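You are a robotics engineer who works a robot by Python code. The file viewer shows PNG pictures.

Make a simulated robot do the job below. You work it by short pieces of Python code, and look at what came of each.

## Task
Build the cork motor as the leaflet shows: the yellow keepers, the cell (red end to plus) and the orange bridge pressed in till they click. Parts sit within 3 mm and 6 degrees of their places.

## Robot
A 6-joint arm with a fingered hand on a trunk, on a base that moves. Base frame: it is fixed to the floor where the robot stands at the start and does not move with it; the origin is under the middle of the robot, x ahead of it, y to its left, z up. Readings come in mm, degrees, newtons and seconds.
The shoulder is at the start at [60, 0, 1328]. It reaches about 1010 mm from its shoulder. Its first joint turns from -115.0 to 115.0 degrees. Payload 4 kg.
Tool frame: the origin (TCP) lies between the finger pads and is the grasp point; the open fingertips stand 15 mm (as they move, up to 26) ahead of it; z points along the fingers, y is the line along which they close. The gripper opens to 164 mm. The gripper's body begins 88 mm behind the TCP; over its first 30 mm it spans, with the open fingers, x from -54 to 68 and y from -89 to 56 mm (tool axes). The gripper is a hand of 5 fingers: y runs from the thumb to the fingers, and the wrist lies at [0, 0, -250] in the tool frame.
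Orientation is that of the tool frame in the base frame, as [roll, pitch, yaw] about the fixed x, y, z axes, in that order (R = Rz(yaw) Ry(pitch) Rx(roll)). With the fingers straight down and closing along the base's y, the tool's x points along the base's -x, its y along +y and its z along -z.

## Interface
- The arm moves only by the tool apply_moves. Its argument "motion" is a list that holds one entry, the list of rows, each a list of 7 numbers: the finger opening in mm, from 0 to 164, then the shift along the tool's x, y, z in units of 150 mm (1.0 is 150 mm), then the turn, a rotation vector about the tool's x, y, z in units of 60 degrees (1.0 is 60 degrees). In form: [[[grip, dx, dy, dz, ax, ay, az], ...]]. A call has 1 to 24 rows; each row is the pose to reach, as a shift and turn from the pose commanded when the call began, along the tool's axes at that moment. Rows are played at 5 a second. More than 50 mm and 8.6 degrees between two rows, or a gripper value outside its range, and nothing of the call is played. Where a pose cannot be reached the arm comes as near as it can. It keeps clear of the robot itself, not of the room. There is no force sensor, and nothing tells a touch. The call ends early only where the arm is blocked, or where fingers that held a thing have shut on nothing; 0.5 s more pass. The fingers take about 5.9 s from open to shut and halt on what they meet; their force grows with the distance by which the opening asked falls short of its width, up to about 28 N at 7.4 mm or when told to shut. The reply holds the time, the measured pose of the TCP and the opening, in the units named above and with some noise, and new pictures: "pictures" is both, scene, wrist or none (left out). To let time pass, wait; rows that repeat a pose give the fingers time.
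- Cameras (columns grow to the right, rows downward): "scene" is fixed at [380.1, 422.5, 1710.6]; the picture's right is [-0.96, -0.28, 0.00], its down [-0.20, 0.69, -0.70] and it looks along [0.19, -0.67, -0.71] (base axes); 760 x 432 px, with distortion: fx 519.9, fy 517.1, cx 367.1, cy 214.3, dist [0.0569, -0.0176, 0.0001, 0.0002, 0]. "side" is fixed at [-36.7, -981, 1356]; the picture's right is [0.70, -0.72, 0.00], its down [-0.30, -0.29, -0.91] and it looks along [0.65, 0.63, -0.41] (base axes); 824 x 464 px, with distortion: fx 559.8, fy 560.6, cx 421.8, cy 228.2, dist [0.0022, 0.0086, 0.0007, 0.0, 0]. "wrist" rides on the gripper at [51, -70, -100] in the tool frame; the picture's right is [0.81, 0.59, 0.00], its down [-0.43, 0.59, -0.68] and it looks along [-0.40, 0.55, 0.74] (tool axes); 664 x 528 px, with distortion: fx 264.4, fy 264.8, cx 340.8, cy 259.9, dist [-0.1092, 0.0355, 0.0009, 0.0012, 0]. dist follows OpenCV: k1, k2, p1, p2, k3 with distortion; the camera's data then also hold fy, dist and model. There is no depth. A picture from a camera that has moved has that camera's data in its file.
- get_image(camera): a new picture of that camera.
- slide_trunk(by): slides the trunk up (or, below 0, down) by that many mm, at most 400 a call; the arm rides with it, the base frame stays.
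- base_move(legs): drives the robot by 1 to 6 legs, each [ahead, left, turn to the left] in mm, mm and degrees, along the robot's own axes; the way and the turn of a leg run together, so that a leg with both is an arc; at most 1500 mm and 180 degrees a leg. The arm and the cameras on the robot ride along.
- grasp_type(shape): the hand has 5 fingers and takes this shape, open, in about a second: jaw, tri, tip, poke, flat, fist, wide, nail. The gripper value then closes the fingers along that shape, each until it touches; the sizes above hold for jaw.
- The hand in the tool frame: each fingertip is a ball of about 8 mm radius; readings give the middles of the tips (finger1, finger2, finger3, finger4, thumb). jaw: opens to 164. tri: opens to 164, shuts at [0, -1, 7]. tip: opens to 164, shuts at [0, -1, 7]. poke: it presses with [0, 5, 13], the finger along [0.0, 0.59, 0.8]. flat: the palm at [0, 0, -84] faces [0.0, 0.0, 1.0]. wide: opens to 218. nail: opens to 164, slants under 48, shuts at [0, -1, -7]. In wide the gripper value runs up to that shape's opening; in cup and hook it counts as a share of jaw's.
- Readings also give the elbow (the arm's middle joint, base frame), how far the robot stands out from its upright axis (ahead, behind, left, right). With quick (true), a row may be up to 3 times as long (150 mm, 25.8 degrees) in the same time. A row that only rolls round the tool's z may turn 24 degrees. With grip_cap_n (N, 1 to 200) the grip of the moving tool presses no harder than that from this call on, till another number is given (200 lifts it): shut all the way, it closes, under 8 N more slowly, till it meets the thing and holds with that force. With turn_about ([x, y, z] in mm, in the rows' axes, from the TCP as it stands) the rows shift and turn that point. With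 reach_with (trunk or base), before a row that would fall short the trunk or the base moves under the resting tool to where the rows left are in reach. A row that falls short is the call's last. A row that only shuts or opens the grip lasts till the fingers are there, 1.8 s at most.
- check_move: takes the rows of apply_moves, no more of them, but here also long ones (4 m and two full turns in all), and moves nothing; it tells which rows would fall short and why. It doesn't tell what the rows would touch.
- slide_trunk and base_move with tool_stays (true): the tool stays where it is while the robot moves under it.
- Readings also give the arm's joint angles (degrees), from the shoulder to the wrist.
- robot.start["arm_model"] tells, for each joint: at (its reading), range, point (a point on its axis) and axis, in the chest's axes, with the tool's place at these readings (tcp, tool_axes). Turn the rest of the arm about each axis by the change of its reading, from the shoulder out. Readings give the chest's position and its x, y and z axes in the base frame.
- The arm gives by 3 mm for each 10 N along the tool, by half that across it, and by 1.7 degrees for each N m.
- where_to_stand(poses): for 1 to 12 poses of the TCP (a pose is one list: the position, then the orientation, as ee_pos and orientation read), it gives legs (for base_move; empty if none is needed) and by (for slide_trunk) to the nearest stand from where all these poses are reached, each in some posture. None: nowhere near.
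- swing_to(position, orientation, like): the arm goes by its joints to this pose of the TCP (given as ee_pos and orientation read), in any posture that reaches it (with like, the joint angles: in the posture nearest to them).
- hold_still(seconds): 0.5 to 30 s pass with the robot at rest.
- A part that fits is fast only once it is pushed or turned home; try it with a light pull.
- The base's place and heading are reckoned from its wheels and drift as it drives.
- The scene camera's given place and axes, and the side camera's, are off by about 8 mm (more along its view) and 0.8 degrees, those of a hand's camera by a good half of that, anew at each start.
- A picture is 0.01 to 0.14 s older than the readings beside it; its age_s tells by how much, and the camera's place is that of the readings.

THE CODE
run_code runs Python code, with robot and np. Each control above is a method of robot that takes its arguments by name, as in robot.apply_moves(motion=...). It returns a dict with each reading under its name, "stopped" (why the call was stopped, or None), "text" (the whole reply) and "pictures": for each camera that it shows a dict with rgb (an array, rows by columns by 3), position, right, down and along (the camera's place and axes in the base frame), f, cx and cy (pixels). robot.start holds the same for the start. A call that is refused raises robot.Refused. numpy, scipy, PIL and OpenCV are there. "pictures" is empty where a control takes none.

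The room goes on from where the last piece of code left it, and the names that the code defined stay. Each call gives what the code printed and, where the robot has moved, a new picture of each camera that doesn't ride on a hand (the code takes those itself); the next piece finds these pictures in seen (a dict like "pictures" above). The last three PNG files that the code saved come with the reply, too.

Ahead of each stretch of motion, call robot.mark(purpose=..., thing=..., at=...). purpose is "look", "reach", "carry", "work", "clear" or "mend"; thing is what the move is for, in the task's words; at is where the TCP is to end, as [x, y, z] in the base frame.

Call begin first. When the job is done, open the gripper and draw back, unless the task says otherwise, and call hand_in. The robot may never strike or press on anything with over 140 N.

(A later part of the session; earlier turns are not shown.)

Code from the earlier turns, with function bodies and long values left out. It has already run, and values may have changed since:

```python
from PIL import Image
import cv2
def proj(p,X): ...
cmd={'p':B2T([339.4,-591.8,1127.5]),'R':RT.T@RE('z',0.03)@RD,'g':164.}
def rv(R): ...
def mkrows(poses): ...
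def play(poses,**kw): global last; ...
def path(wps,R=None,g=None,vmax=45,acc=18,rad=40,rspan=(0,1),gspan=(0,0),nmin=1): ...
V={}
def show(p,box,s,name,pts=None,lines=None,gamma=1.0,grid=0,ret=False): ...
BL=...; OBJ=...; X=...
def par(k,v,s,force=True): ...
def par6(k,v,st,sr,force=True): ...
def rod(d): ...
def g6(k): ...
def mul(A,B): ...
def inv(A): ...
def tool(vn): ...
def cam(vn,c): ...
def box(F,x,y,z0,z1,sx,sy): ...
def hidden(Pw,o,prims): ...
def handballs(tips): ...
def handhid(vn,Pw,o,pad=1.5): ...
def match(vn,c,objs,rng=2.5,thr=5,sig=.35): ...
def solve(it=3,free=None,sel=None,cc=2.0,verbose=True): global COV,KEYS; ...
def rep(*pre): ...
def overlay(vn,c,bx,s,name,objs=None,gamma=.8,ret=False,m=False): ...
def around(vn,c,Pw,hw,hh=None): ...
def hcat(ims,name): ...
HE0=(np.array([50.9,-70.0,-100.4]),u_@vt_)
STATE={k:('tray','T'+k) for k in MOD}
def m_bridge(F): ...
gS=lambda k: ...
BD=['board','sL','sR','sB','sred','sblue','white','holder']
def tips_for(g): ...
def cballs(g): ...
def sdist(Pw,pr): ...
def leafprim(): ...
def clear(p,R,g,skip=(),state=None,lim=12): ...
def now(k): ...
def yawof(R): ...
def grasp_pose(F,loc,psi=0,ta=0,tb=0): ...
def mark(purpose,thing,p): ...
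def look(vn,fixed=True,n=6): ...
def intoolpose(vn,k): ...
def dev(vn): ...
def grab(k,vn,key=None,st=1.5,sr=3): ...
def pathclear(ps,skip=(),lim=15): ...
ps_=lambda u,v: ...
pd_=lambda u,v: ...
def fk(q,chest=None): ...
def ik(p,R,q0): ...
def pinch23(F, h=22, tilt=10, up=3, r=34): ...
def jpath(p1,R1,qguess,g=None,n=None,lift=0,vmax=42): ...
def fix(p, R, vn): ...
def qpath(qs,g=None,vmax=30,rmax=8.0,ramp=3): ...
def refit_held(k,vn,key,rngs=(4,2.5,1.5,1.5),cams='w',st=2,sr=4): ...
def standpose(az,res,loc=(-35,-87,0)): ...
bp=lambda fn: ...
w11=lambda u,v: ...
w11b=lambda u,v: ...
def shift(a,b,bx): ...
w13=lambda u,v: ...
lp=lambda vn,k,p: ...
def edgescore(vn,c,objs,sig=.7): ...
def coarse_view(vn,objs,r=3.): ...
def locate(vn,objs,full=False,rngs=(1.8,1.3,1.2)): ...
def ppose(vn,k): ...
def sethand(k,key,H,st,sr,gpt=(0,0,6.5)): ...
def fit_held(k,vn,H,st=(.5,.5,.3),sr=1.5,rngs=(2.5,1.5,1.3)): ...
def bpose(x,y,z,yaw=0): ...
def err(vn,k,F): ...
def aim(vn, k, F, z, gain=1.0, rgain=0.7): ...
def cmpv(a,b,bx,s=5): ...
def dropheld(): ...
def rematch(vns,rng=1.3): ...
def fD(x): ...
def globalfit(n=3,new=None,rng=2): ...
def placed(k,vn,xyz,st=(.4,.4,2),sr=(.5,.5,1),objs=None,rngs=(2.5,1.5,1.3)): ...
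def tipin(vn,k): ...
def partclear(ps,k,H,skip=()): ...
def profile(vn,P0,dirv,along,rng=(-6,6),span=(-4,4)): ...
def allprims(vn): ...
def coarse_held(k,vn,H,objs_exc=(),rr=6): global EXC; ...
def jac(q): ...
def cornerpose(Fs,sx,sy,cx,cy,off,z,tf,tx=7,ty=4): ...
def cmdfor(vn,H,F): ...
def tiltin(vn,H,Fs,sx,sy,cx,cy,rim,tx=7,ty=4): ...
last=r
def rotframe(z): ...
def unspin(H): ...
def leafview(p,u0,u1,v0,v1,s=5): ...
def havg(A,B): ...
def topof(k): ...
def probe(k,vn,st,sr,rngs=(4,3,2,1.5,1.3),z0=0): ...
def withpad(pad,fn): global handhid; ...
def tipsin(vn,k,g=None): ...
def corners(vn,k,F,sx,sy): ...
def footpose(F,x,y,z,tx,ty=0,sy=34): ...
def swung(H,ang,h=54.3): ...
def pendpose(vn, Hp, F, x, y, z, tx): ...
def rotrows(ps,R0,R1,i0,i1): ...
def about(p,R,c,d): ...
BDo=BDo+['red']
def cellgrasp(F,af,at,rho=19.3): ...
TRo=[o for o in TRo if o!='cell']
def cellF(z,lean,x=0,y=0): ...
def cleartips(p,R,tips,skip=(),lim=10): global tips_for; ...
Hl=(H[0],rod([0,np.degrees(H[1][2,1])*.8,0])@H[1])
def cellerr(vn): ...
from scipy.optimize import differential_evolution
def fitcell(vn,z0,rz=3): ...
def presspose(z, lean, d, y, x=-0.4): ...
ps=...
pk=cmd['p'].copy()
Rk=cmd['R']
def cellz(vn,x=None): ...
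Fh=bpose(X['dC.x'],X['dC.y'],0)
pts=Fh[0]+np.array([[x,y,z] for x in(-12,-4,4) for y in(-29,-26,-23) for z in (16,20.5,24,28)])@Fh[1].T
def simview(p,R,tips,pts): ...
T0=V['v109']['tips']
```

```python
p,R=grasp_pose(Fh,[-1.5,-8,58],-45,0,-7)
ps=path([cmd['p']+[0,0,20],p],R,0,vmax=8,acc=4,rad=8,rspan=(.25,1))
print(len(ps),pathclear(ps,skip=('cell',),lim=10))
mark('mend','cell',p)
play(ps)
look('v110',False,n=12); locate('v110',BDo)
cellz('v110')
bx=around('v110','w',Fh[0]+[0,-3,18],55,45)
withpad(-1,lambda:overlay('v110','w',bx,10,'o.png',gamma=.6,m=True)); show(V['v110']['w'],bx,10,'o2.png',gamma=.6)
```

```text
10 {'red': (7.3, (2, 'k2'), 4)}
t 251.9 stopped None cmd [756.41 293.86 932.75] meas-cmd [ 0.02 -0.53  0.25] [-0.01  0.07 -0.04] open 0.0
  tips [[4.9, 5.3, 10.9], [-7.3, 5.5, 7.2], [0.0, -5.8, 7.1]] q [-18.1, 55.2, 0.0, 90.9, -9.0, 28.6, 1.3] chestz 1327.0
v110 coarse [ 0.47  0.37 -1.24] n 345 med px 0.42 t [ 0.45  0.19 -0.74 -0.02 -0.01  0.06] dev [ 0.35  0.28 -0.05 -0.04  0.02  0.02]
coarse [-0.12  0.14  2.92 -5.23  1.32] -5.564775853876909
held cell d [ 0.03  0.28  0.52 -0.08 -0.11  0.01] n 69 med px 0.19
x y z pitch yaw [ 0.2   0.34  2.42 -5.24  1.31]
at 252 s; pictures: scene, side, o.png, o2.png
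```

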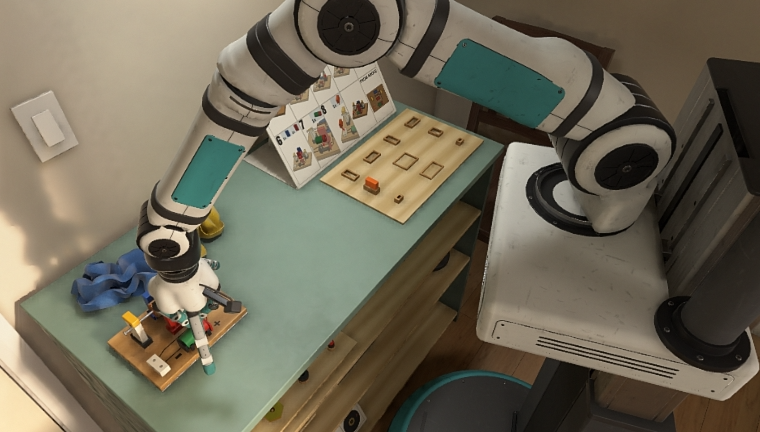

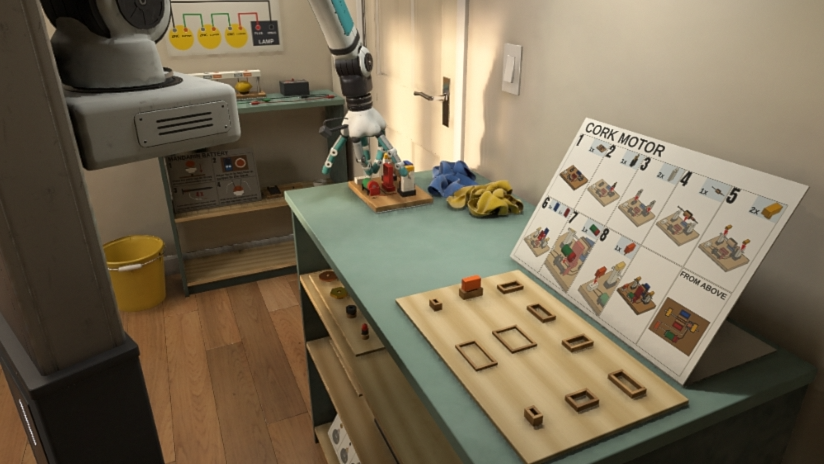

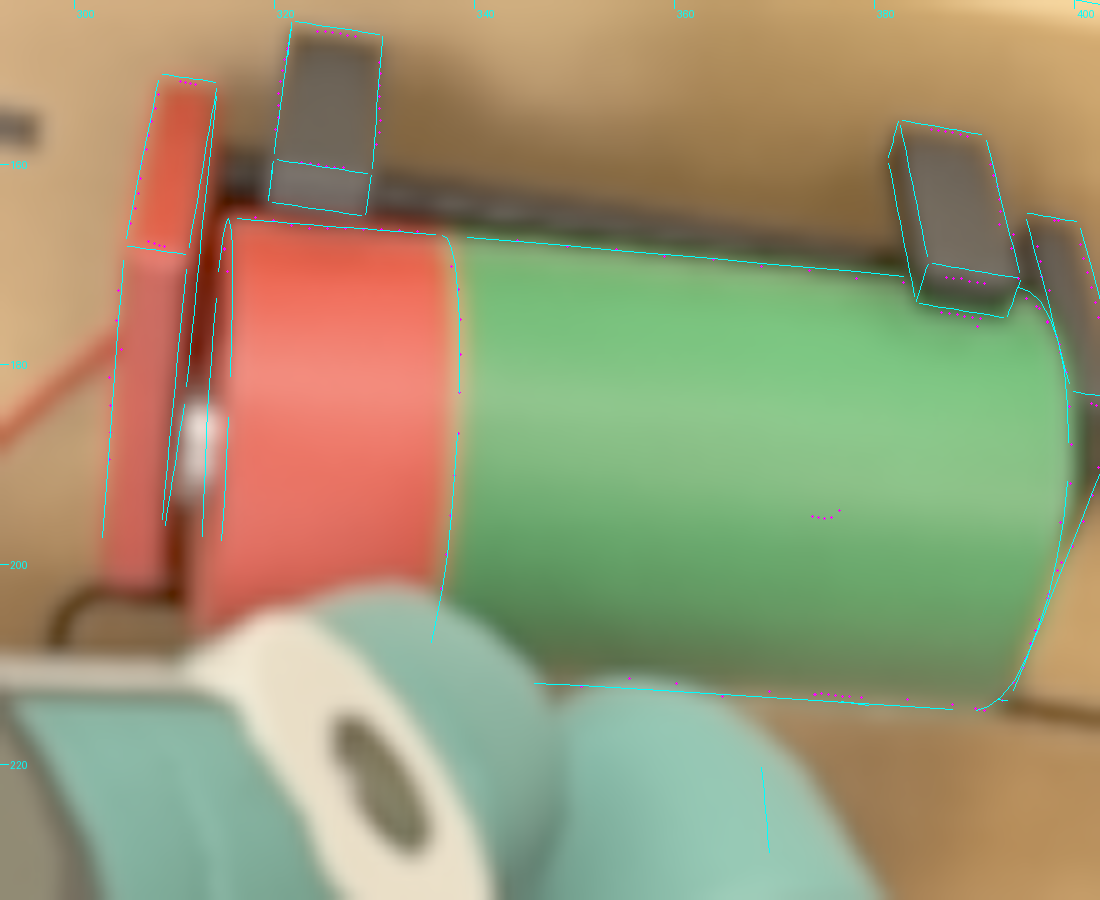

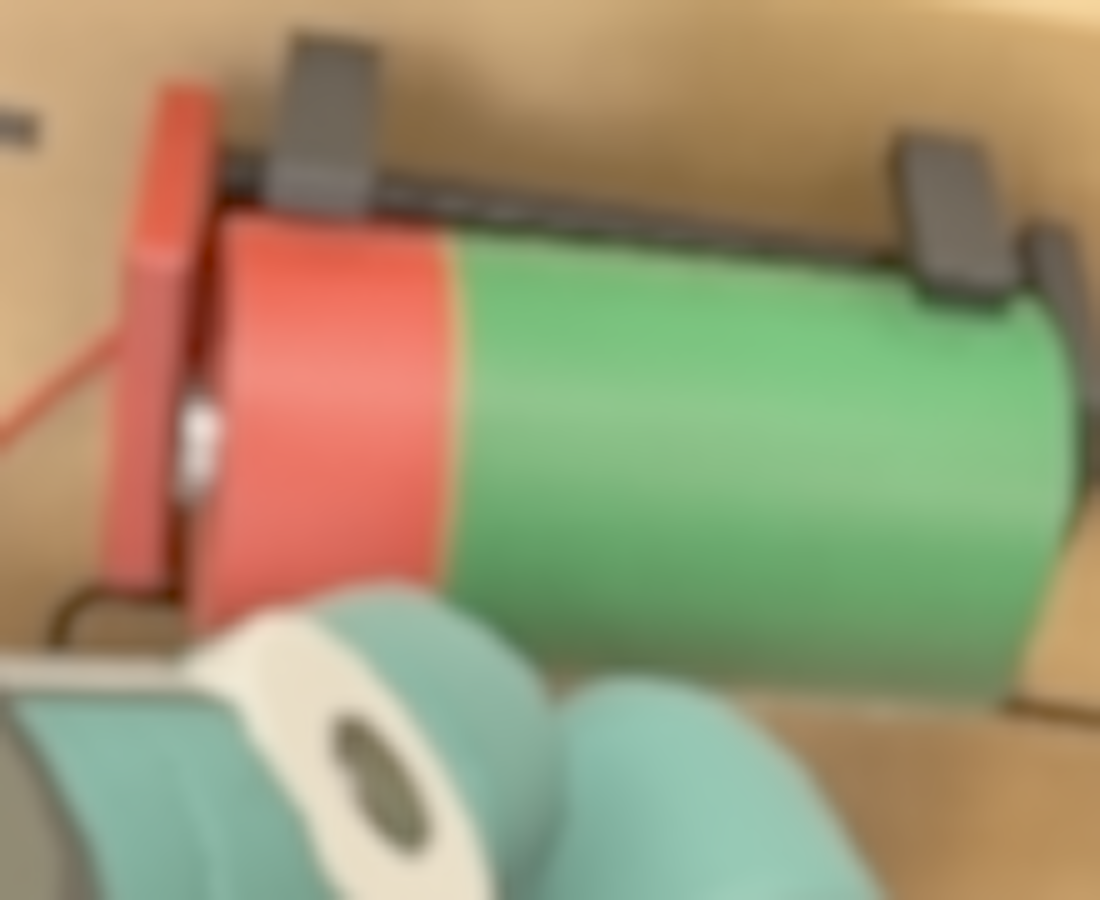

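```python
Rk=cmd['R']; pk=cmd['p']+[-.8,-5,0]
ps=[(cmd['p']+[-.3,-2,-3],Rk,0)]+[(pk-[0,0,z],Rk,0) for z in (8,12,14.5,16.5,18.5,20.5,22.3,24,25.2)]
print(cleartips(pk-[0,0,25],Rk,T0,('cell',),10))
mark('work','cell',pk-[0,0,19])
play(ps)
look('v111',False,n=12); locate('v111',BDo)
cellz('v111'); print(last['fingertips'])
bx=around('v111','w',Fh[0]+[0,-3,18],60,45)
hcat([withpad(-1,lambda:overlay('v111','w',bx,7,None,gamma=.6,m=True,ret=True)),show(V['v111']['w'],bx,7,None,gamma=.6,ret=True)],'o.png')
```

```text
[('red', 6.0, (2, 1)), ('holder', 6.3, (4, 2)), ('clips', 8.4, (4, 2))]
t 254.4 stopped None cmd [755.61 288.86 907.55] meas-cmd [1.16 2.68 8.35] [ 0.62 -0.28 -0.08] open 0.0
  tips [[4.1, 2.6, 9.0], [-7.3, 3.8, 7.4], [0.3, -8.6, 5.5]] q [-17.7, 57.4, 0.0, 90.1, -9.1, 26.7, 1.2] chestz 1326.9
v111 coarse [ 0.05 -0.3   0.  ] n 385 med px 0.38 t [-0.01 -0.41  0.   -0.02 -0.05 -0.11] dev [ 1.37  2.21  7.73  0.52 -0.36 -0.25]
coarse [-0.39 -0.09  1.13 -0.57  1.31] -5.510758727252267
held cell d [ 0.07 -0.32 -0.39  0.06  0.28  0.76] n 51 med px 0.14
x y z pitch yaw [-0.68 -0.17  1.53 -0.31  0.58]
[[102.2, -32.1, -1.7], [4.1, 2.6, 9.0], [-7.3, 3.8, 7.4], [-101.6, -33.0, -2.5], [0.3, -8.6, 5.5]]
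at 254 s; pictures: scene, side, o.png
```

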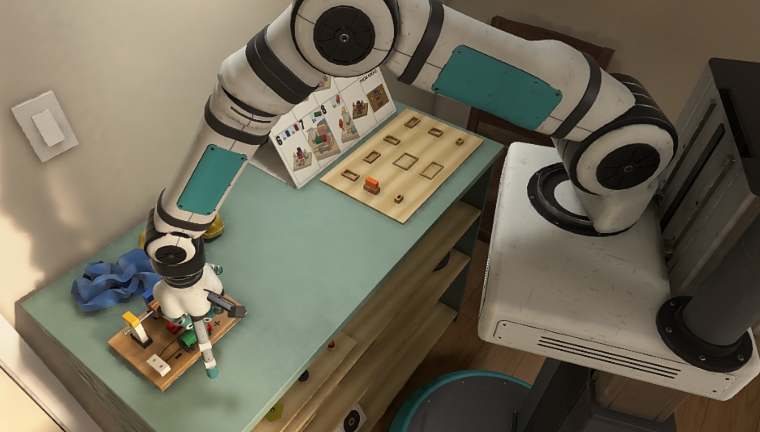

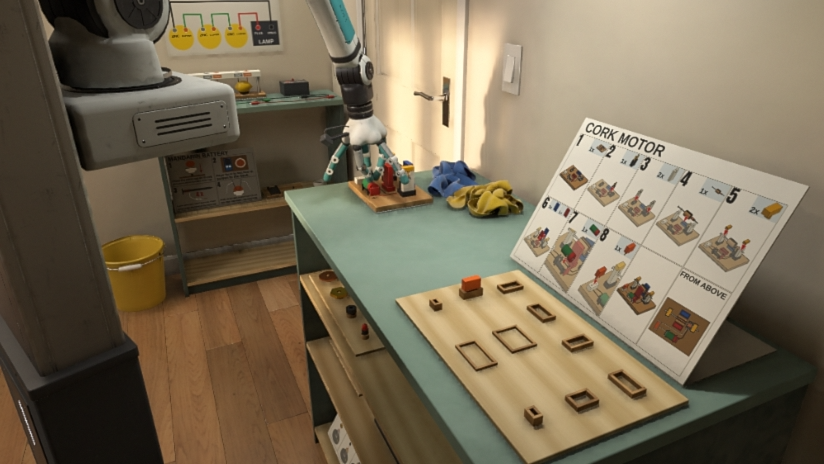

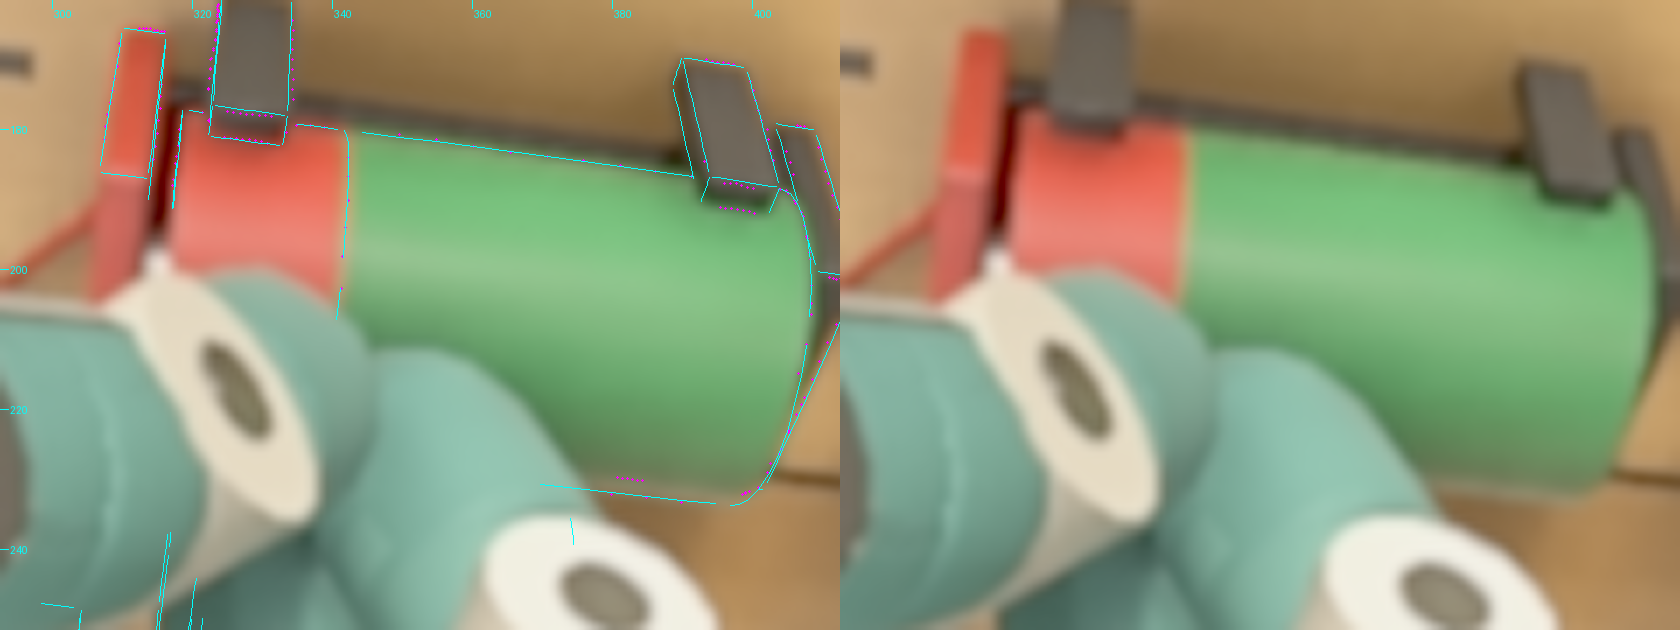

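```python
par('dF.sx',16,1.5); par('dF.h',3.2,1)
OBJ['strip']=lambda vn:[box(g6('board'),X['dC.x'],X['dC.y'],0,X['dF.h'],X['dF.sx'],X['dC.gap'])]
for rng in(2,1.5,1.2):
    for vn in('v93','v98','v77','v104','v105','v106','v107','v108','v110'): match(vn,'w',['strip'],rng)
    solve(2,free=lambda x:x.startswith('dF.'),sel=lambda b:b[2]=='strip',verbose=False)
rep('dF')
for vn in('v109','v111'):
    T=tipsin(vn,'cell'); print(vn,T,np.hypot(T[:,0],T[:,2]))
hcat([overlay('v104','w',(295,130,375,195),10,None,gamma=.45,m=True,ret=True,objs=['strip','holder','clips']),show(V['v104']['w'],(295,130,375,195),10,None,gamma=.45,ret=True)],'o.png')
```

```text
Traceback (most recent call last):
  File "code159", line 5, in <module>
    solve(2,free=lambda x:x.startswith('dF.'),sel=lambda b:b[2]=='strip',verbose=False)
    ~~~~~^^^^^^^^^^^^^^^^^^^^^^^^^^^^^^^^^^^^^^^^^^^^^^^^^^^^^^^^^^^^^^^^^^^^^^^^^^^^^^
  File "code159", line 5, in <lambda>
    solve(2,free=lambda x:x.startswith('dF.'),sel=lambda b:b[2]=='strip',verbose=False)
                                                           ~^^^
IndexError: tuple index out of range
at 254 s; pictures: none, as the robot has not moved
```

```python
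for rng in(2,1.5,1.2):
    for vn in('v93','v98','v77','v104','v105','v106','v107','v108','v110'): match(vn,'w',['strip'],rng)
    solve(2,free=lambda x:x.startswith('dF.'),sel=lambda b:len(b)>2 and b[2]=='strip',verbose=False)
rep('dF')
for vn in('v109','v111'):
    T=tipsin(vn,'cell'); print(vn,T,np.hypot(T[:,0],T[:,2]))
hcat([overlay('v104','w',(295,130,375,195),10,None,gamma=.45,m=True,ret=True,objs=['strip','holder','clips']),show(V['v104']['w'],(295,130,375,195),10,None,gamma=.45,ret=True)],'o.png')
```

```text
dF sx=15.63(0.06) h=4.29(0.08)
v109 [[11.79  9.1  18.  ]
 [12.73 -3.43 17.95]
 [ 2.01  3.63 22.  ]] [21.52 22.   22.09]
v111 [[  6.36  -6.53  19.93]
 [ 15.27 -13.9   19.34]
 [  1.91 -17.09  24.49]] [20.93 24.64 24.57]
at 254 s; pictures: o.png
```

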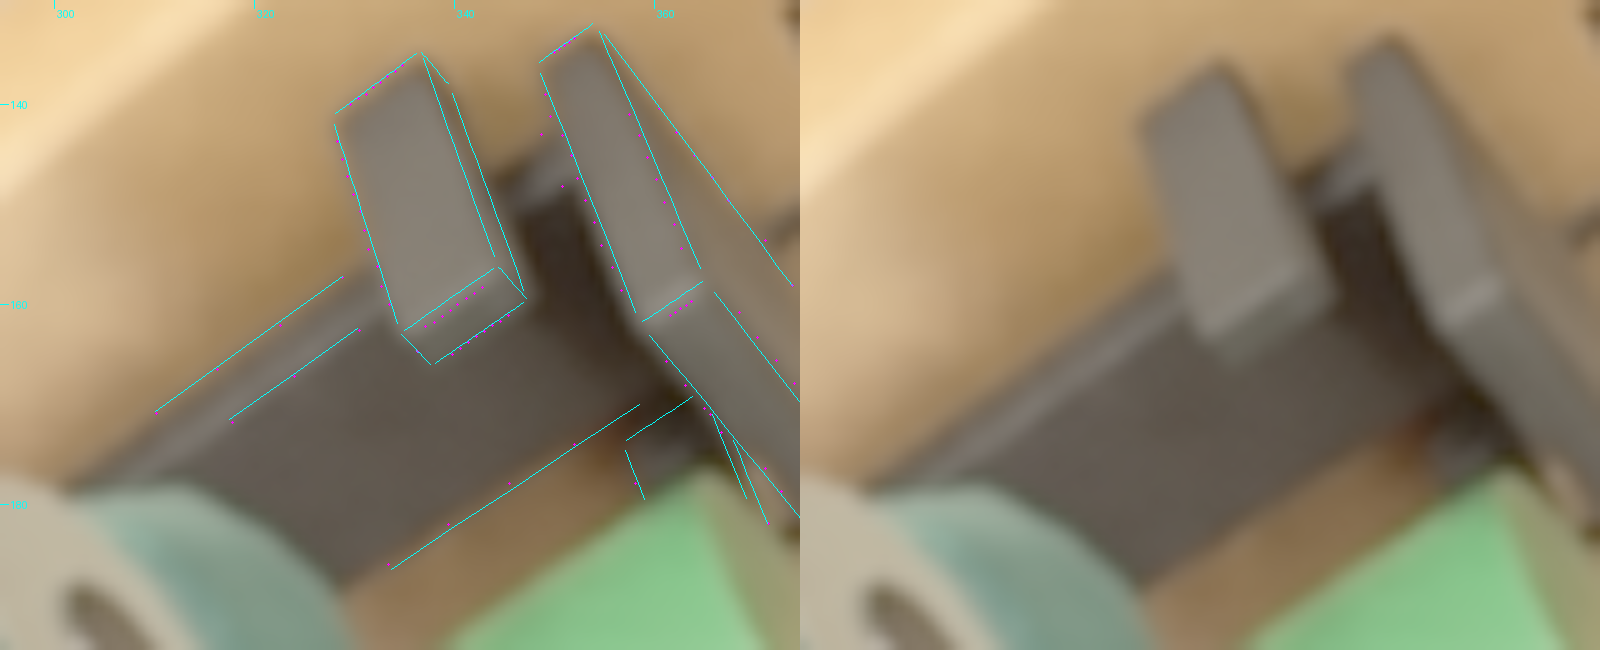

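```python
BD=BD+['strip'] if 'strip' not in BD else BD; BDo=BDo+['strip']
Hg=(np.array([0.3,-2.0,7.3]),Hl[1])
pg,Rg=fix(*mul(cellF(1.2,21,-.3,0),inv(Hg)),'v107'); print(pg,cleartips(pg+dev('v107')[:3],Rg,tips_for(35),('cell',),6))
top=pg-Rg[:,2]*27
pre=[(cmd['p']+[0,0,z],cmd['R'],0) for z in(3,8,13)]
sv=dict(cmd); cmd['p']=pre[-1][0]
mid=path([cmd['p']+[0,2,6],top+[0,0,3]],Rg,35,vmax=6,acc=3,rad=4); mid=rotrows(mid,sv['R'],Rg,0,len(mid)); cmd.update(sv)
ps=pre+mid+[(pg-Rg[:,2]*s,Rg,35) for s in(26,20,13,7,3)]
print(len(ps),[cleartips(q[0],q[1],tips_for(max(q[2],5)),('cell',),4) for q in ps],max(np.linalg.norm(rv(a[1]@b[1].T)) for a,b in zip(ps[1:],ps[:-1])))
```

```text
[757.44 301.05 892.51] [('red', 3.2, (1, 'k2')), ('red', 2.8, (2, 'k2')), ('board', 0.7, (4, 2)), ('clips', 1.0, (1, 2)), ('clips', 1.1, (2, 2))]
16 [[], [], [], [('red', -5.1, (2, 'k2'))], [('red', -2.2, (2, 'k2'))], [('red', 1.1, (2, 'k2'))], [('red', 3.0, (2, 'k2'))], [], [], [], [], [], [], [], [], [('board', 3.5, (4, 2)), ('clips', 3.2, (1, 2)), ('clips', 3.0, (2, 2))]] 6.5008468667785175
at 254 s; pictures: none, as the robot has not moved
```

```python
mid=[(q[0],q[1],gg) for q,gg in zip(mid,[0,0,0,12,18,24,30,35])]
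ps=pre+mid+[(pg-Rg[:,2]*s,Rg,35) for s in(27,22,16,10,5,2)]
cl=[cleartips(q[0],q[1],tips_for(max(q[2],5)),('cell',),4) for q in ps]; print(len(mid),cl)
if all(c[1]>2 for l in cl for c in l):
    mark('reach','cell',pg)
    play(ps)
    look('v112',False,n=8); locate('v112',BDo)
    Hx=fitcell('v112',1.2,3); print(Hx[0],'x y z pitch yaw',cellerr('v112')); print(cleartips(*tool('v112'),V['v112']['tips'],('cell',),7),tipsin('v112','cell'))
    withpad(-1,lambda:overlay('v112','w',(260,130,420,290),6,'o.png',gamma=.6,m=True))
```

```text
8 [[], [], [], [], [], [], [], [], [], [], [], [], [], [], [], [], [('red', 3.8, (1, 'k2')), ('board', 2.6, (4, 2)), ('clips', 2.4, (1, 2)), ('clips', 2.2, (2, 2))]]
t 258.1 stopped None cmd [756.73 301.04 894.38] meas-cmd [0.38 1.18 1.72] [-0.01 -0.09 -0.08] open 36.0
  tips [[15.3, 20.9, 8.0], [-14.7, 21.2, 6.8], [-0.1, -25.2, 5.7]] q [-22.6, 58.5, 0.0, 96.1, -56.1, 16.8, 96.0] chestz 1325.7
v112 coarse [-0.7   0.04 -1.15] n 381 med px 0.32 t [-0.78  0.2  -0.98  0.07 -0.2   0.03] dev [-0.21  0.76  0.2   0.06 -0.37 -0.11]
coarse [-0.48  0.42 -0.08 -0.16  0.33] -5.209898183227051
held cell d [ 0.18 -0.13 -0.22  0.    0.41 -0.22] n 83 med px 0.09
[ 1.28 -1.79  9.48] x y z pitch yaw [-0.69  0.61  1.28  0.14  0.68]
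[('red', 4.3, (1, 'k2')), ('red', 4.3, (2, 'k2')), ('board', 3.9, (4, 2)), ('holder', 6.6, (1, 2)), ('holder', 6.7, (2, 2)), ('clips', 2.0, (1, 2)), ('clips', 2.8, (2, 2))] [[ 22.82  13.81   1.42]
 [ 22.83 -16.19   2.7 ]
 [-23.42  -1.14   3.8 ]]
at 258 s; pictures: scene, side, o.png
```

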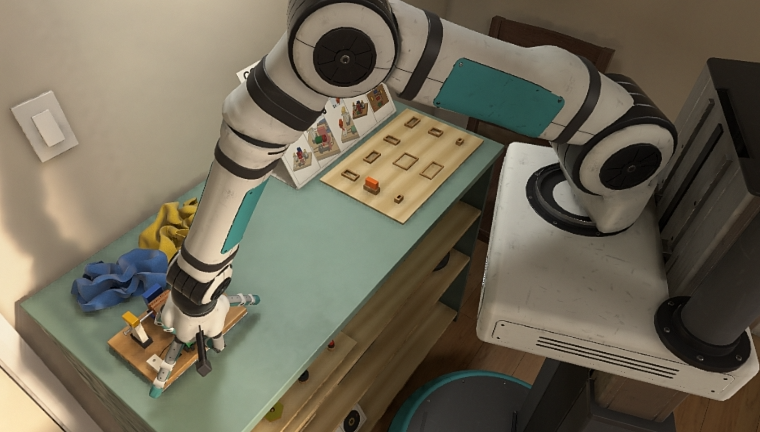

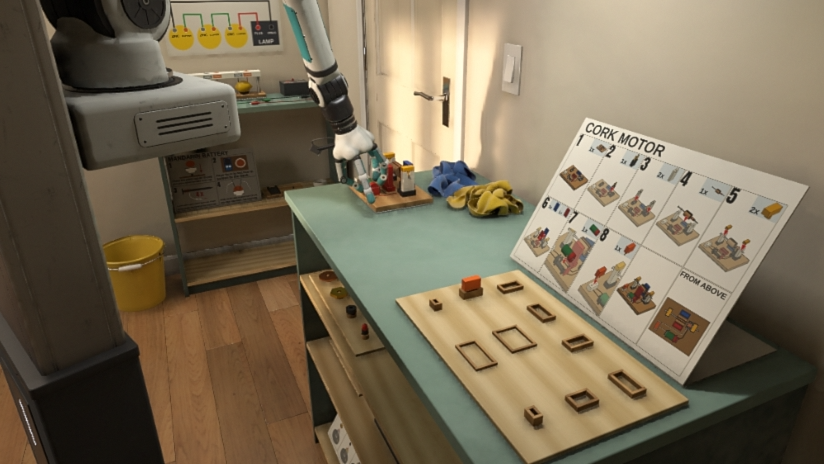

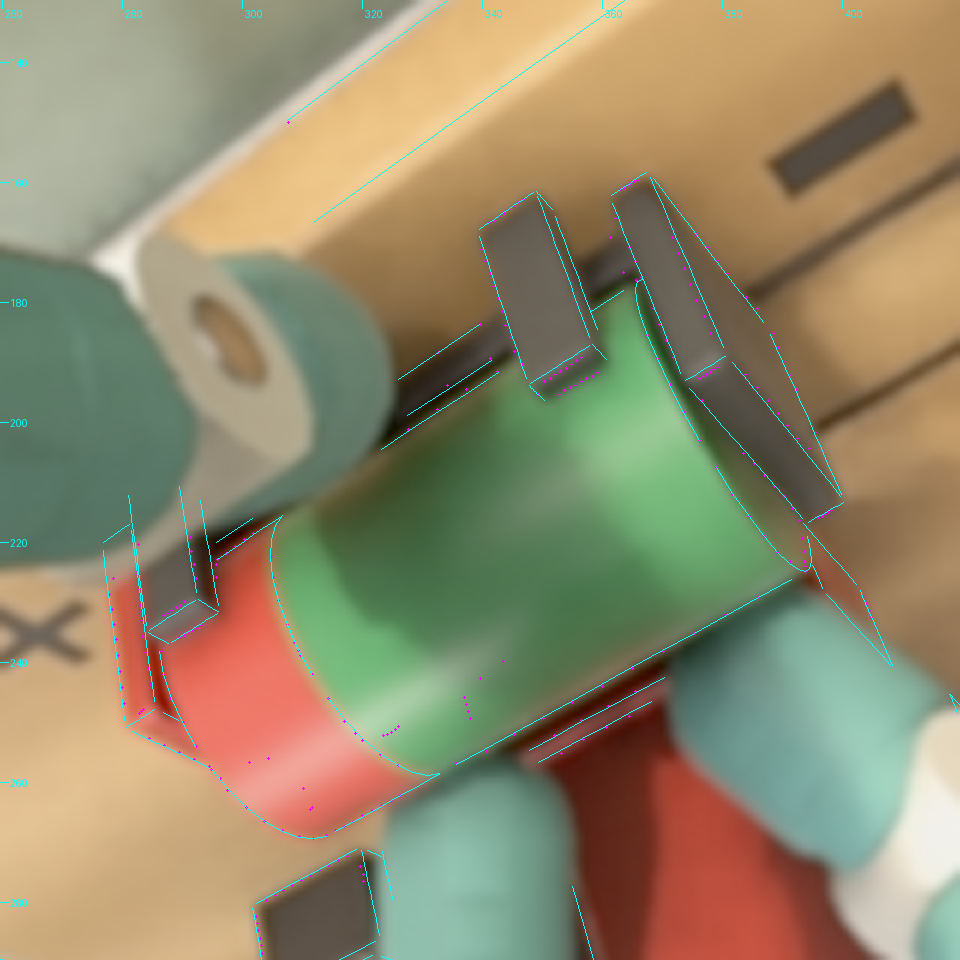

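```python
Rg=cmd['R']; pg=cmd['p']+Rg[:,2]*2+[0,.3,0]
mark('work','cell',pg)
play([(pg,Rg,35)]+[(pg,Rg,22.5)]*4,grip_cap_n=5)
look('v113',False,n=8)
play([(pg+[0,0,1.2],Rg,22.5),(pg+[0,0,2.4],Rg,22.5)])
look('v114',False,n=8)
for vn in('v113','v114'):
    locate(vn,BDo); Hx=fitcell(vn,2,3); print(Hx[0],'x y z pitch yaw',cellerr(vn))
print(last['fingertips'])
cmpv('v113','v114',(260,130,420,290),6).save('o.png')
```

```text
t 260.0 stopped None cmd [757.44 301.35 892.51] meas-cmd [-0.03  0.34  1.19] [-0.01 -0.09 -0.08] open 26.4
  tips [[11.5, 16.7, 7.3], [-12.1, 18.1, 5.9], [-0.8, -21.1, 5.7]] q [-22.5, 58.8, 0.0, 95.8, -56.3, 16.7, 96.2] chestz 1325.7
t 260.6 stopped None cmd [757.44 301.35 894.91] meas-cmd [ 1.54  0.71 -1.91] [-0.01 -0.09 -0.08] open 26.3
  tips [[11.5, 16.7, 7.3], [-12.0, 17.1, 6.1], [-0.8, -21.1, 5.7]] q [-22.5, 58.6, 0.0, 95.9, -56.1, 16.7, 95.9] chestz 1325.6
v113 coarse [ 0.73  0.3  -1.53] n 282 med px 0.3 t [ 0.09  0.43 -0.91  0.04 -0.16 -0.06] dev [ 0.39  0.35  0.18  0.05 -0.28 -0.17]
coarse [-0.05  0.14 -1.26 -0.72 -0.07] -4.588985636181933
held cell d [ 0.32 -0.26 -0.37  0.    0.77 -0.09] n 80 med px 0.15
[ 1.25 -2.19  7.59] x y z pitch yaw [-0.44  0.47  1.   -0.04  0.29]
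v114 coarse [-0. -0. -0.] n 277 med px 0.27 t [-0.21  0.32  0.26  0.03 -0.23 -0.04] dev [ 0.65  0.06 -1.46  0.02 -0.34 -0.18]
coarse [-0.04  0.19 -1.35 -0.56 -0.05] -4.644800530235235
held cell d [ 0.24 -0.19 -0.34  0.    0.62 -0.22] n 82 med px 0.17
[ 1.51 -2.67  8.32] x y z pitch yaw [-0.36  0.44  0.91 -0.06  0.38]
[[98.2, -32.5, 1.5], [11.5, 16.7, 7.3], [-12.0, 17.1, 6.1], [-93.9, -31.0, 3.2], [-0.8, -21.1, 5.7]]
at 261 s; pictures: scene, side, o.png
```

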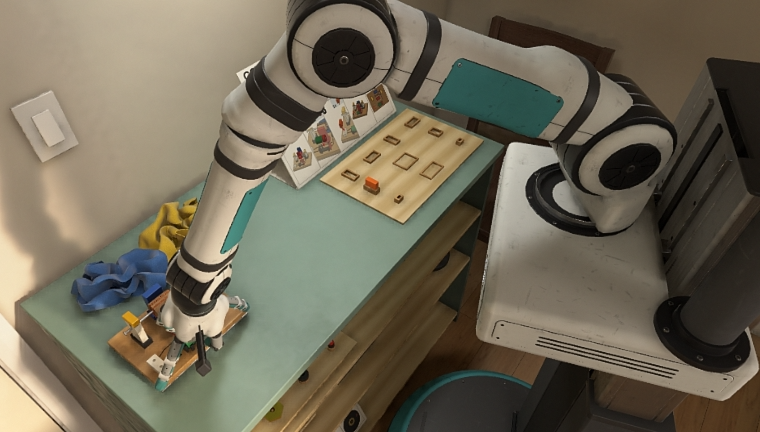

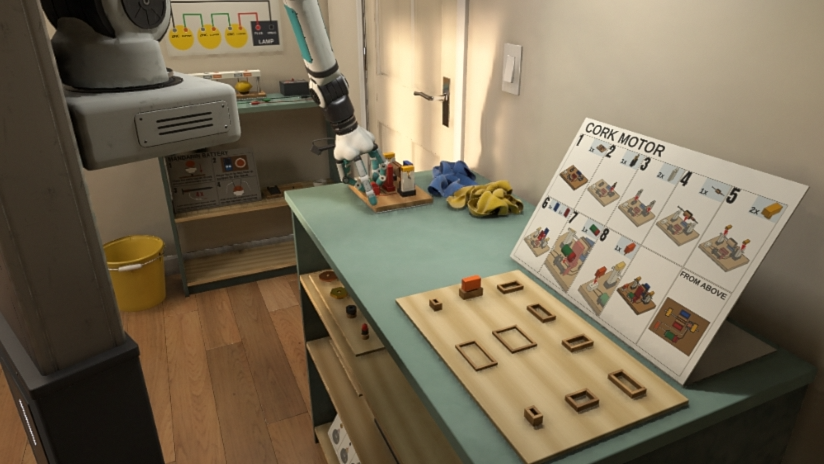

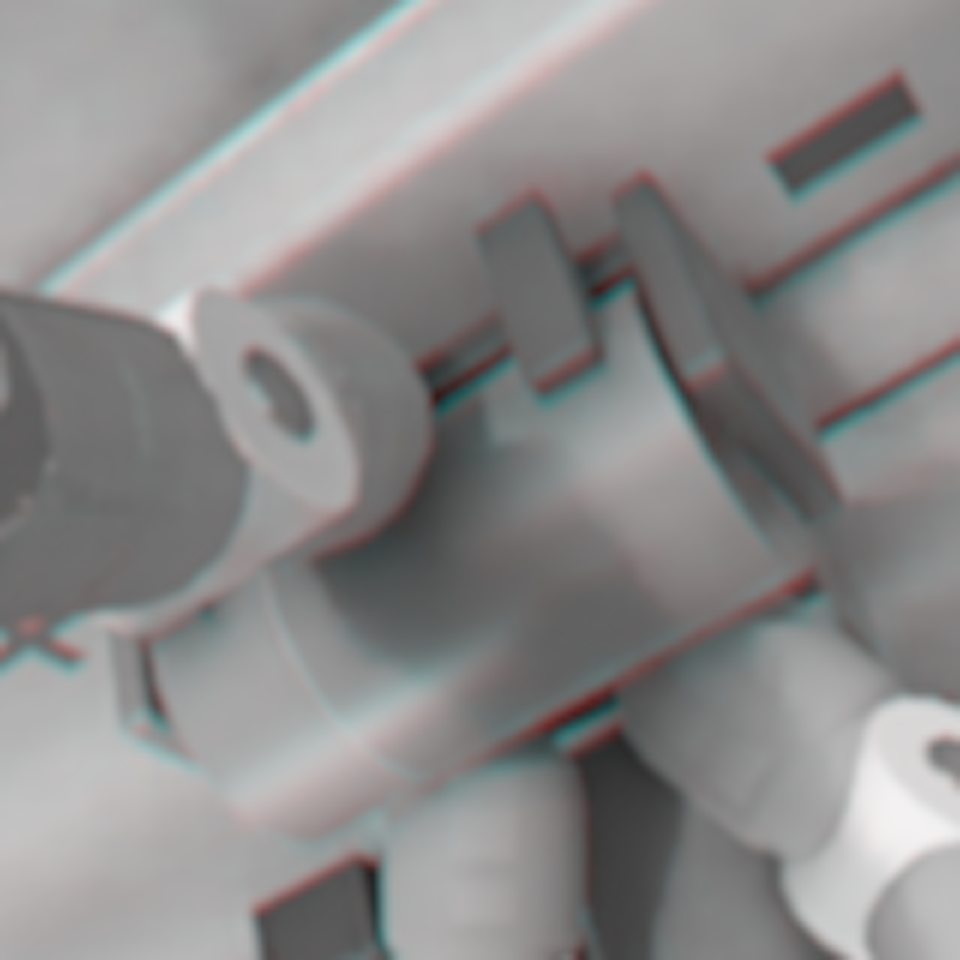

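```python
po=pg+[-.3,0,.8]
mark('clear','cell',po)
play([(po,Rg,22.5),(po,Rg,34)],grip_cap_n=5)
par6('Bcell',[X['dC.x']-.3,X['dC.y']+1.1,17.1,0,0,0],(.4,.4,.5),(1,0,1)); STATE['cell']=('board','Bcell'); BDo=BDo+['cell']
look('v115',False); locate('v115',BDo)
# holes
def holes(vn):
    p=cam(vn,'w'); F=bpose(X['dW.x'],X['dW.y'],X['dW.h']); xs=np.arange(-22,22.01,.1); ys=np.arange(-12,12.01,.1); G=np.stack(np.meshgrid(xs,ys),-1)
    U=proj(p,F[0]+np.c_[G.reshape(-1,2),np.zeros(G.size//2)]@F[1].T).reshape(G.shape).astype(np.float32); im=cv2.remap(p['f32'].astype(np.float32),U,None,cv2.INTER_CUBIC); out=[]
    for cx in(-9.5,9.5):
        r=np.hypot(G[...,0]-cx,G[...,1]); gr=im.mean(2); bg=np.median(gr[(r>4.3)&(r<5.3)]); m=(r<4.5); lo=np.percentile(gr[m],8); w=np.clip(((bg-gr)/(bg-lo)-.15)/.3,0,1)*m
        out.append(np.r_[(G*w[...,None]).sum((0,1))/w.sum(),np.sqrt(w.sum()*.01/np.pi)])
    return np.array(out),Image.fromarray(np.clip(im,0,255).astype(np.uint8))
ims=[]
F=bpose(X['dW.x'],X['dW.y'],X['dW.h']); hp=F[0]+np.array([[s*9.5+a,b,.2] for s in(-1,1) for a in(-4,4) for b in(-4,4)])@F[1].T
for vn in V:
    if 'base' in V[vn] and any(k[0]==vn for k in BL):
        p=cam(vn,'w'); U=proj(p,hp); d=np.linalg.norm(F[0]-p['position'])
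        if d<230 and ((hp-p['position'])@p['R'])[:,2].min()>30 and U.min()>8 and U[:,0].max()<650 and U[:,1].max()<400 and not handhid(vn,hp,p['position']).any() and not hidden(hp,p['position'],allprims(vn)).any():
            o,im=holes(vn); ims.append(im); print(vn,round(d),o.ravel())
hcat(ims[-4:],'o.png')
Fw=bpose(X['dW.x'],X['dW.y'],X['dW.h'])
for psi,ta,tb in((-180,0,0),(-180,-5,0),(-180,5,0),(-180,0,-6),(0,0,0),(0,0,-10)):
    q,qR=grasp_pose(Fw,[0,(-1.2 if psi else 1.2),12],psi,ta,tb); T=np.array(tips_for(12)); T[0]=[90,-29.5,5]; T[3]=[-90,-29.5,5]
    print(psi,ta,tb,cleartips(q,qR,T,(),12),'open',cleartips(q,qR,tips_for(24),(),8))
```

```text
t 262.2 stopped None cmd [757.14 301.35 893.31] meas-cmd [ 0.64 -1.54  0.99] [-0.01 -0.09 -0.08] open 33.9
  tips [[15.4, 21.7, 6.3], [-15.1, 19.4, 7.2], [-0.6, -26.0, 6.9]] q [-22.5, 58.7, 0.0, 95.9, -56.1, 16.7, 96.0] chestz 1325.7
v115 coarse [ 0.14  0.75 -0.37] n 451 med px 0.29 t [-0.07  0.91 -0.28  0.01 -0.19 -0.02] dev [-0.02  0.13  0.37 -0.   -0.33 -0.13]
v23 176 [-9.47  0.74  2.73  9.6   0.68  2.7 ]
v24 175 [-9.54  0.74  2.71  9.61  0.67  2.7 ]
v25 172 [-9.52  0.75  2.71  9.61  0.66  2.72]
v26 169 [-9.51  0.75  2.71  9.6   0.69  2.72]
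v30 212 [-9.51  0.69  2.66  9.57  0.67  2.67]
v31 206 [-9.52  0.74  2.71  9.53  0.69  2.67]
v60 222 [-9.48  0.8   2.71  9.58  0.7   2.7 ]
v61 211 [-9.46  0.72  2.7   9.64  0.65  2.69]
v62 207 [-9.4   0.72  2.69  9.66  0.66  2.7 ]
v63 206 [-9.35  0.71  2.7   9.66  0.67  2.7 ]
v66 207 [-9.39  0.73  2.72  9.66  0.66  2.7 ]
v67 205 [-9.41  0.71  2.73  9.66  0.7   2.71]
v81 212 [-9.52  0.76  2.67  9.53  0.84  2.67]
v82 212 [-9.53  0.77  2.67  9.53  0.84  2.67]
v83 204 [-9.61  0.82  2.67  9.54  0.84  2.7 ]
v84 200 [-9.52  0.58  2.66  9.51  0.67  2.65]
v85 197 [-9.6   0.83  2.65  9.49  0.87  2.65]
v86 200 [-9.52  0.98  2.68  9.53  0.96  2.68]
v87 191 [-9.54  0.64  2.69  9.53  0.7   2.69]
v88 190 [-9.52  0.67  2.66  9.53  0.68  2.69]
v89 228 [-9.51  0.57  2.65  9.53  0.56  2.69]
v108 159 [-9.8   0.73  2.59  9.07  0.72  2.55]
v109 153 [-9.89  0.75  2.57  9.01  0.78  2.59]
v112 137 [-10.39   0.72   2.45   8.64   0.71   2.45]
-180 0 0 [('white', 3.8, (1, 2)), ('white', 3.9, (2, 2)), ('white', 3.9, (4, 2))] open [('red', 7.6, (1, 0)), ('white', 5.8, (1, 2)), ('white', 5.9, (2, 2)), ('white', 6.6, (4, 2))]
-180 -5 0 [('white', 4.8, (1, 2)), ('white', 4.9, (2, 2)), ('white', 2.7, (4, 2))] open [('white', 7.0, (1, 2)), ('white', 7.0, (2, 2)), ('white', 5.2, (4, 2))]
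-180 5 0 [('red', 9.2, (1, 0)), ('white', 2.9, (1, 2)), ('white', 2.9, (2, 2)), ('white', 5.1, (4, 2))] open [('red', 4.2, (1, 0)), ('white', 4.6, (1, 2)), ('white', 4.7, (2, 2)), ('white', 8.0, (4, 2))]
-180 0 -6 [('white', 4.7, (1, 2)), ('white', 3.1, (2, 2)), ('white', 3.9, (4, 2))] open [('white', 6.8, (1, 2)), ('white', 4.9, (2, 2)), ('white', 6.6, (4, 2))]
0 0 0 [('postB', -7.4, (3, 'k2')), ('k2', -7.8, (3, 1)), ('rotor', 0.9, (3, 1)), ('sL', 6.5, (3, 2)), ('white', 3.9, (1, 2)), ('white', 3.8, (2, 2)), ('white', 3.9, (4, 2))] open [('postB', 2.7, (3, 1)), ('k2', -3.9, (3, 1)), ('white', 5.8, (1, 2)), ('white', 5.8, (2, 2)), ('white', 6.7, (4, 2))]
0 0 -10 [('postB', -7.5, (3, 'k2')), ('k2', -8.0, (3, 'k2')), ('rotor', 2.3, (3, 2)), ('white', 2.5, (1, 2)), ('white', 5.2, (2, 2)), ('white', 3.9, (4, 2))] open [('k2', 1.0, (3, 'k2')), ('white', 4.2, (1, 2)), ('white', 7.5, (2, 2)), ('white', 6.7, (4, 2))]
at 262 s; pictures: scene, side, o.png
```

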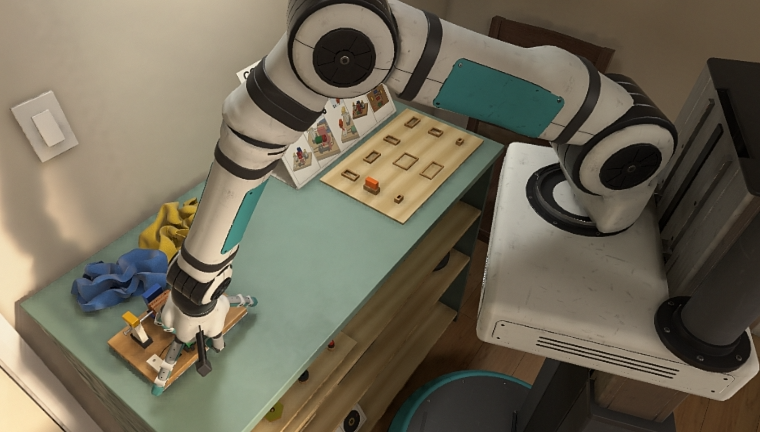

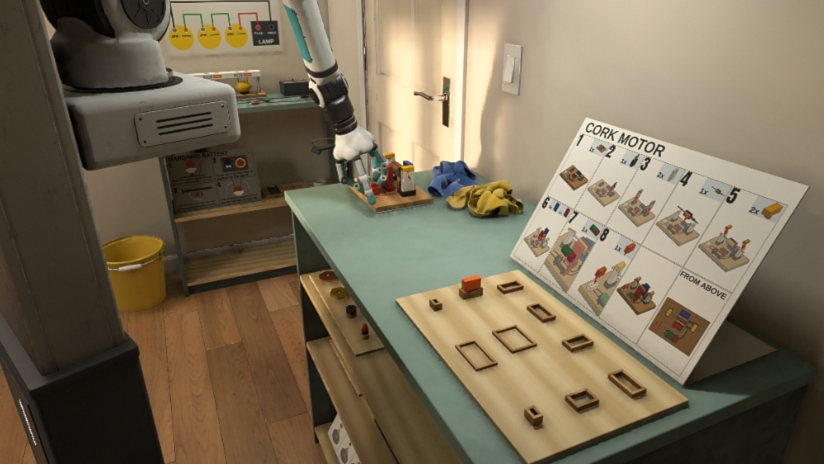

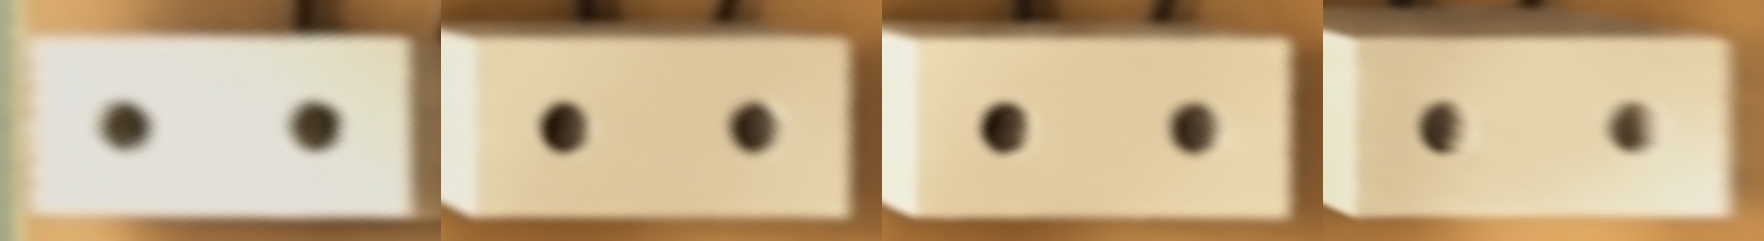

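```python
par('dW.y',76.95,0); par('dW.sy',18.05,0)
gp,gR=grasp_pose(now('bridge'),[0,-1.1,12.3],-180,0,0)
ps=path([cmd['p']-cmd['R'][:,2]*75,gp+[0,0,70],gp+[0,0,4]],gR,28,vmax=46,acc=8,rad=[(38,50),(80,40)],rspan=(.12,.88),gspan=(.4,.6))
pc=pathclear(ps); ck=robot.check_move(motion=[mkrows(ps[:24])])['text']; print(len(ps),pc,ck[:25]); print([q[0]-cmd['p'] for q in ps[:5]])
q=np.array(last['joint angles']); out=[]
for p,R,_ in ps:
    r=ik(p,R,q); q=r[0] if isinstance(r,tuple) else r; out.append(np.round(q[4:]).astype(int).tolist())
print(out)
if len(ps)<=24 and ck.startswith('every') and all(v[0]>3 or v[2]<2 for v in pc.values()) and np.abs(np.diff(np.array(out)[:,0])).max()<22:
    mark('reach','orange bridge',gp)
    play(ps)
    look('v116'); locate('v116',TRo)
    overlay('v116','w',(260,140,410,280),7,'o.png',gamma=.6,m=True); print(tipsin('v116','bridge',12))
```

```text
21 {'red': (5.1, (1, 'k2'), 0), 'cell': (0.9, (1, 2), 0), 'board': (5.6, (4, 2), 0), 'holder': (7.3, (2, 2), 0), 'clips': (4.6, (2, 2), 0), 'strip': (10.6, (4, 2), 0), 'bridge': (4.0, (1, 2), 19), 'nbridge': (10.5, (2, 2), 20)} every row is in reach
fin
[array([-1.51, -0.01,  3.96]), array([-5.52, -0.05, 14.52]), array([-12.04,  -0.11,  31.69]), array([-20.59,  -5.92,  54.44]), array([-25.54, -33.61,  68.7 ])]
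[[-56, 17, 96], [-55, 17, 95], [-53, 18, 94], [-52, 18, 93], [-53, 17, 95], [-52, 16, 98], [-50, 15, 101], [-47, 14, 101], [-42, 13, 100], [-36, 13, 96], [-28, 13, 91], [-20, 14, 85], [-13, 16, 80], [-8, 18, 76], [-3, 21, 74], [-1, 24, 74], [0, 25, 72], [0, 24, 71], [0, 23, 71], [0, 22, 71], [0, 21, 71]]
t 267.6 stopped None cmd [ 740.43 -222.87  894.87] meas-cmd [ 1.01 -0.23 -1.07] [ 0.1  -0.    0.18] open 27.5
  tips [[13.2, 17.8, 6.1], [-12.4, 18.3, 6.6], [-0.6, -22.5, 6.8]] q [39.5, 53.3, 0.0, 105.3, 0.5, 21.5, 70.9] chestz 1327.1
v116 coarse [-0.48  0.35 -0.01] n 360 med px 0.28 t [-0.54  0.03 -0.47  0.04  0.16  0.05] dev [ 0.64 -0.22 -1.32  0.08  0.22  0.13]
[[  8.87 -12.61  14.92]
 [ -7.59 -12.65  14.99]
 [  0.58  12.7   15.02]]
at 268 s; pictures: scene, side, o.png
```

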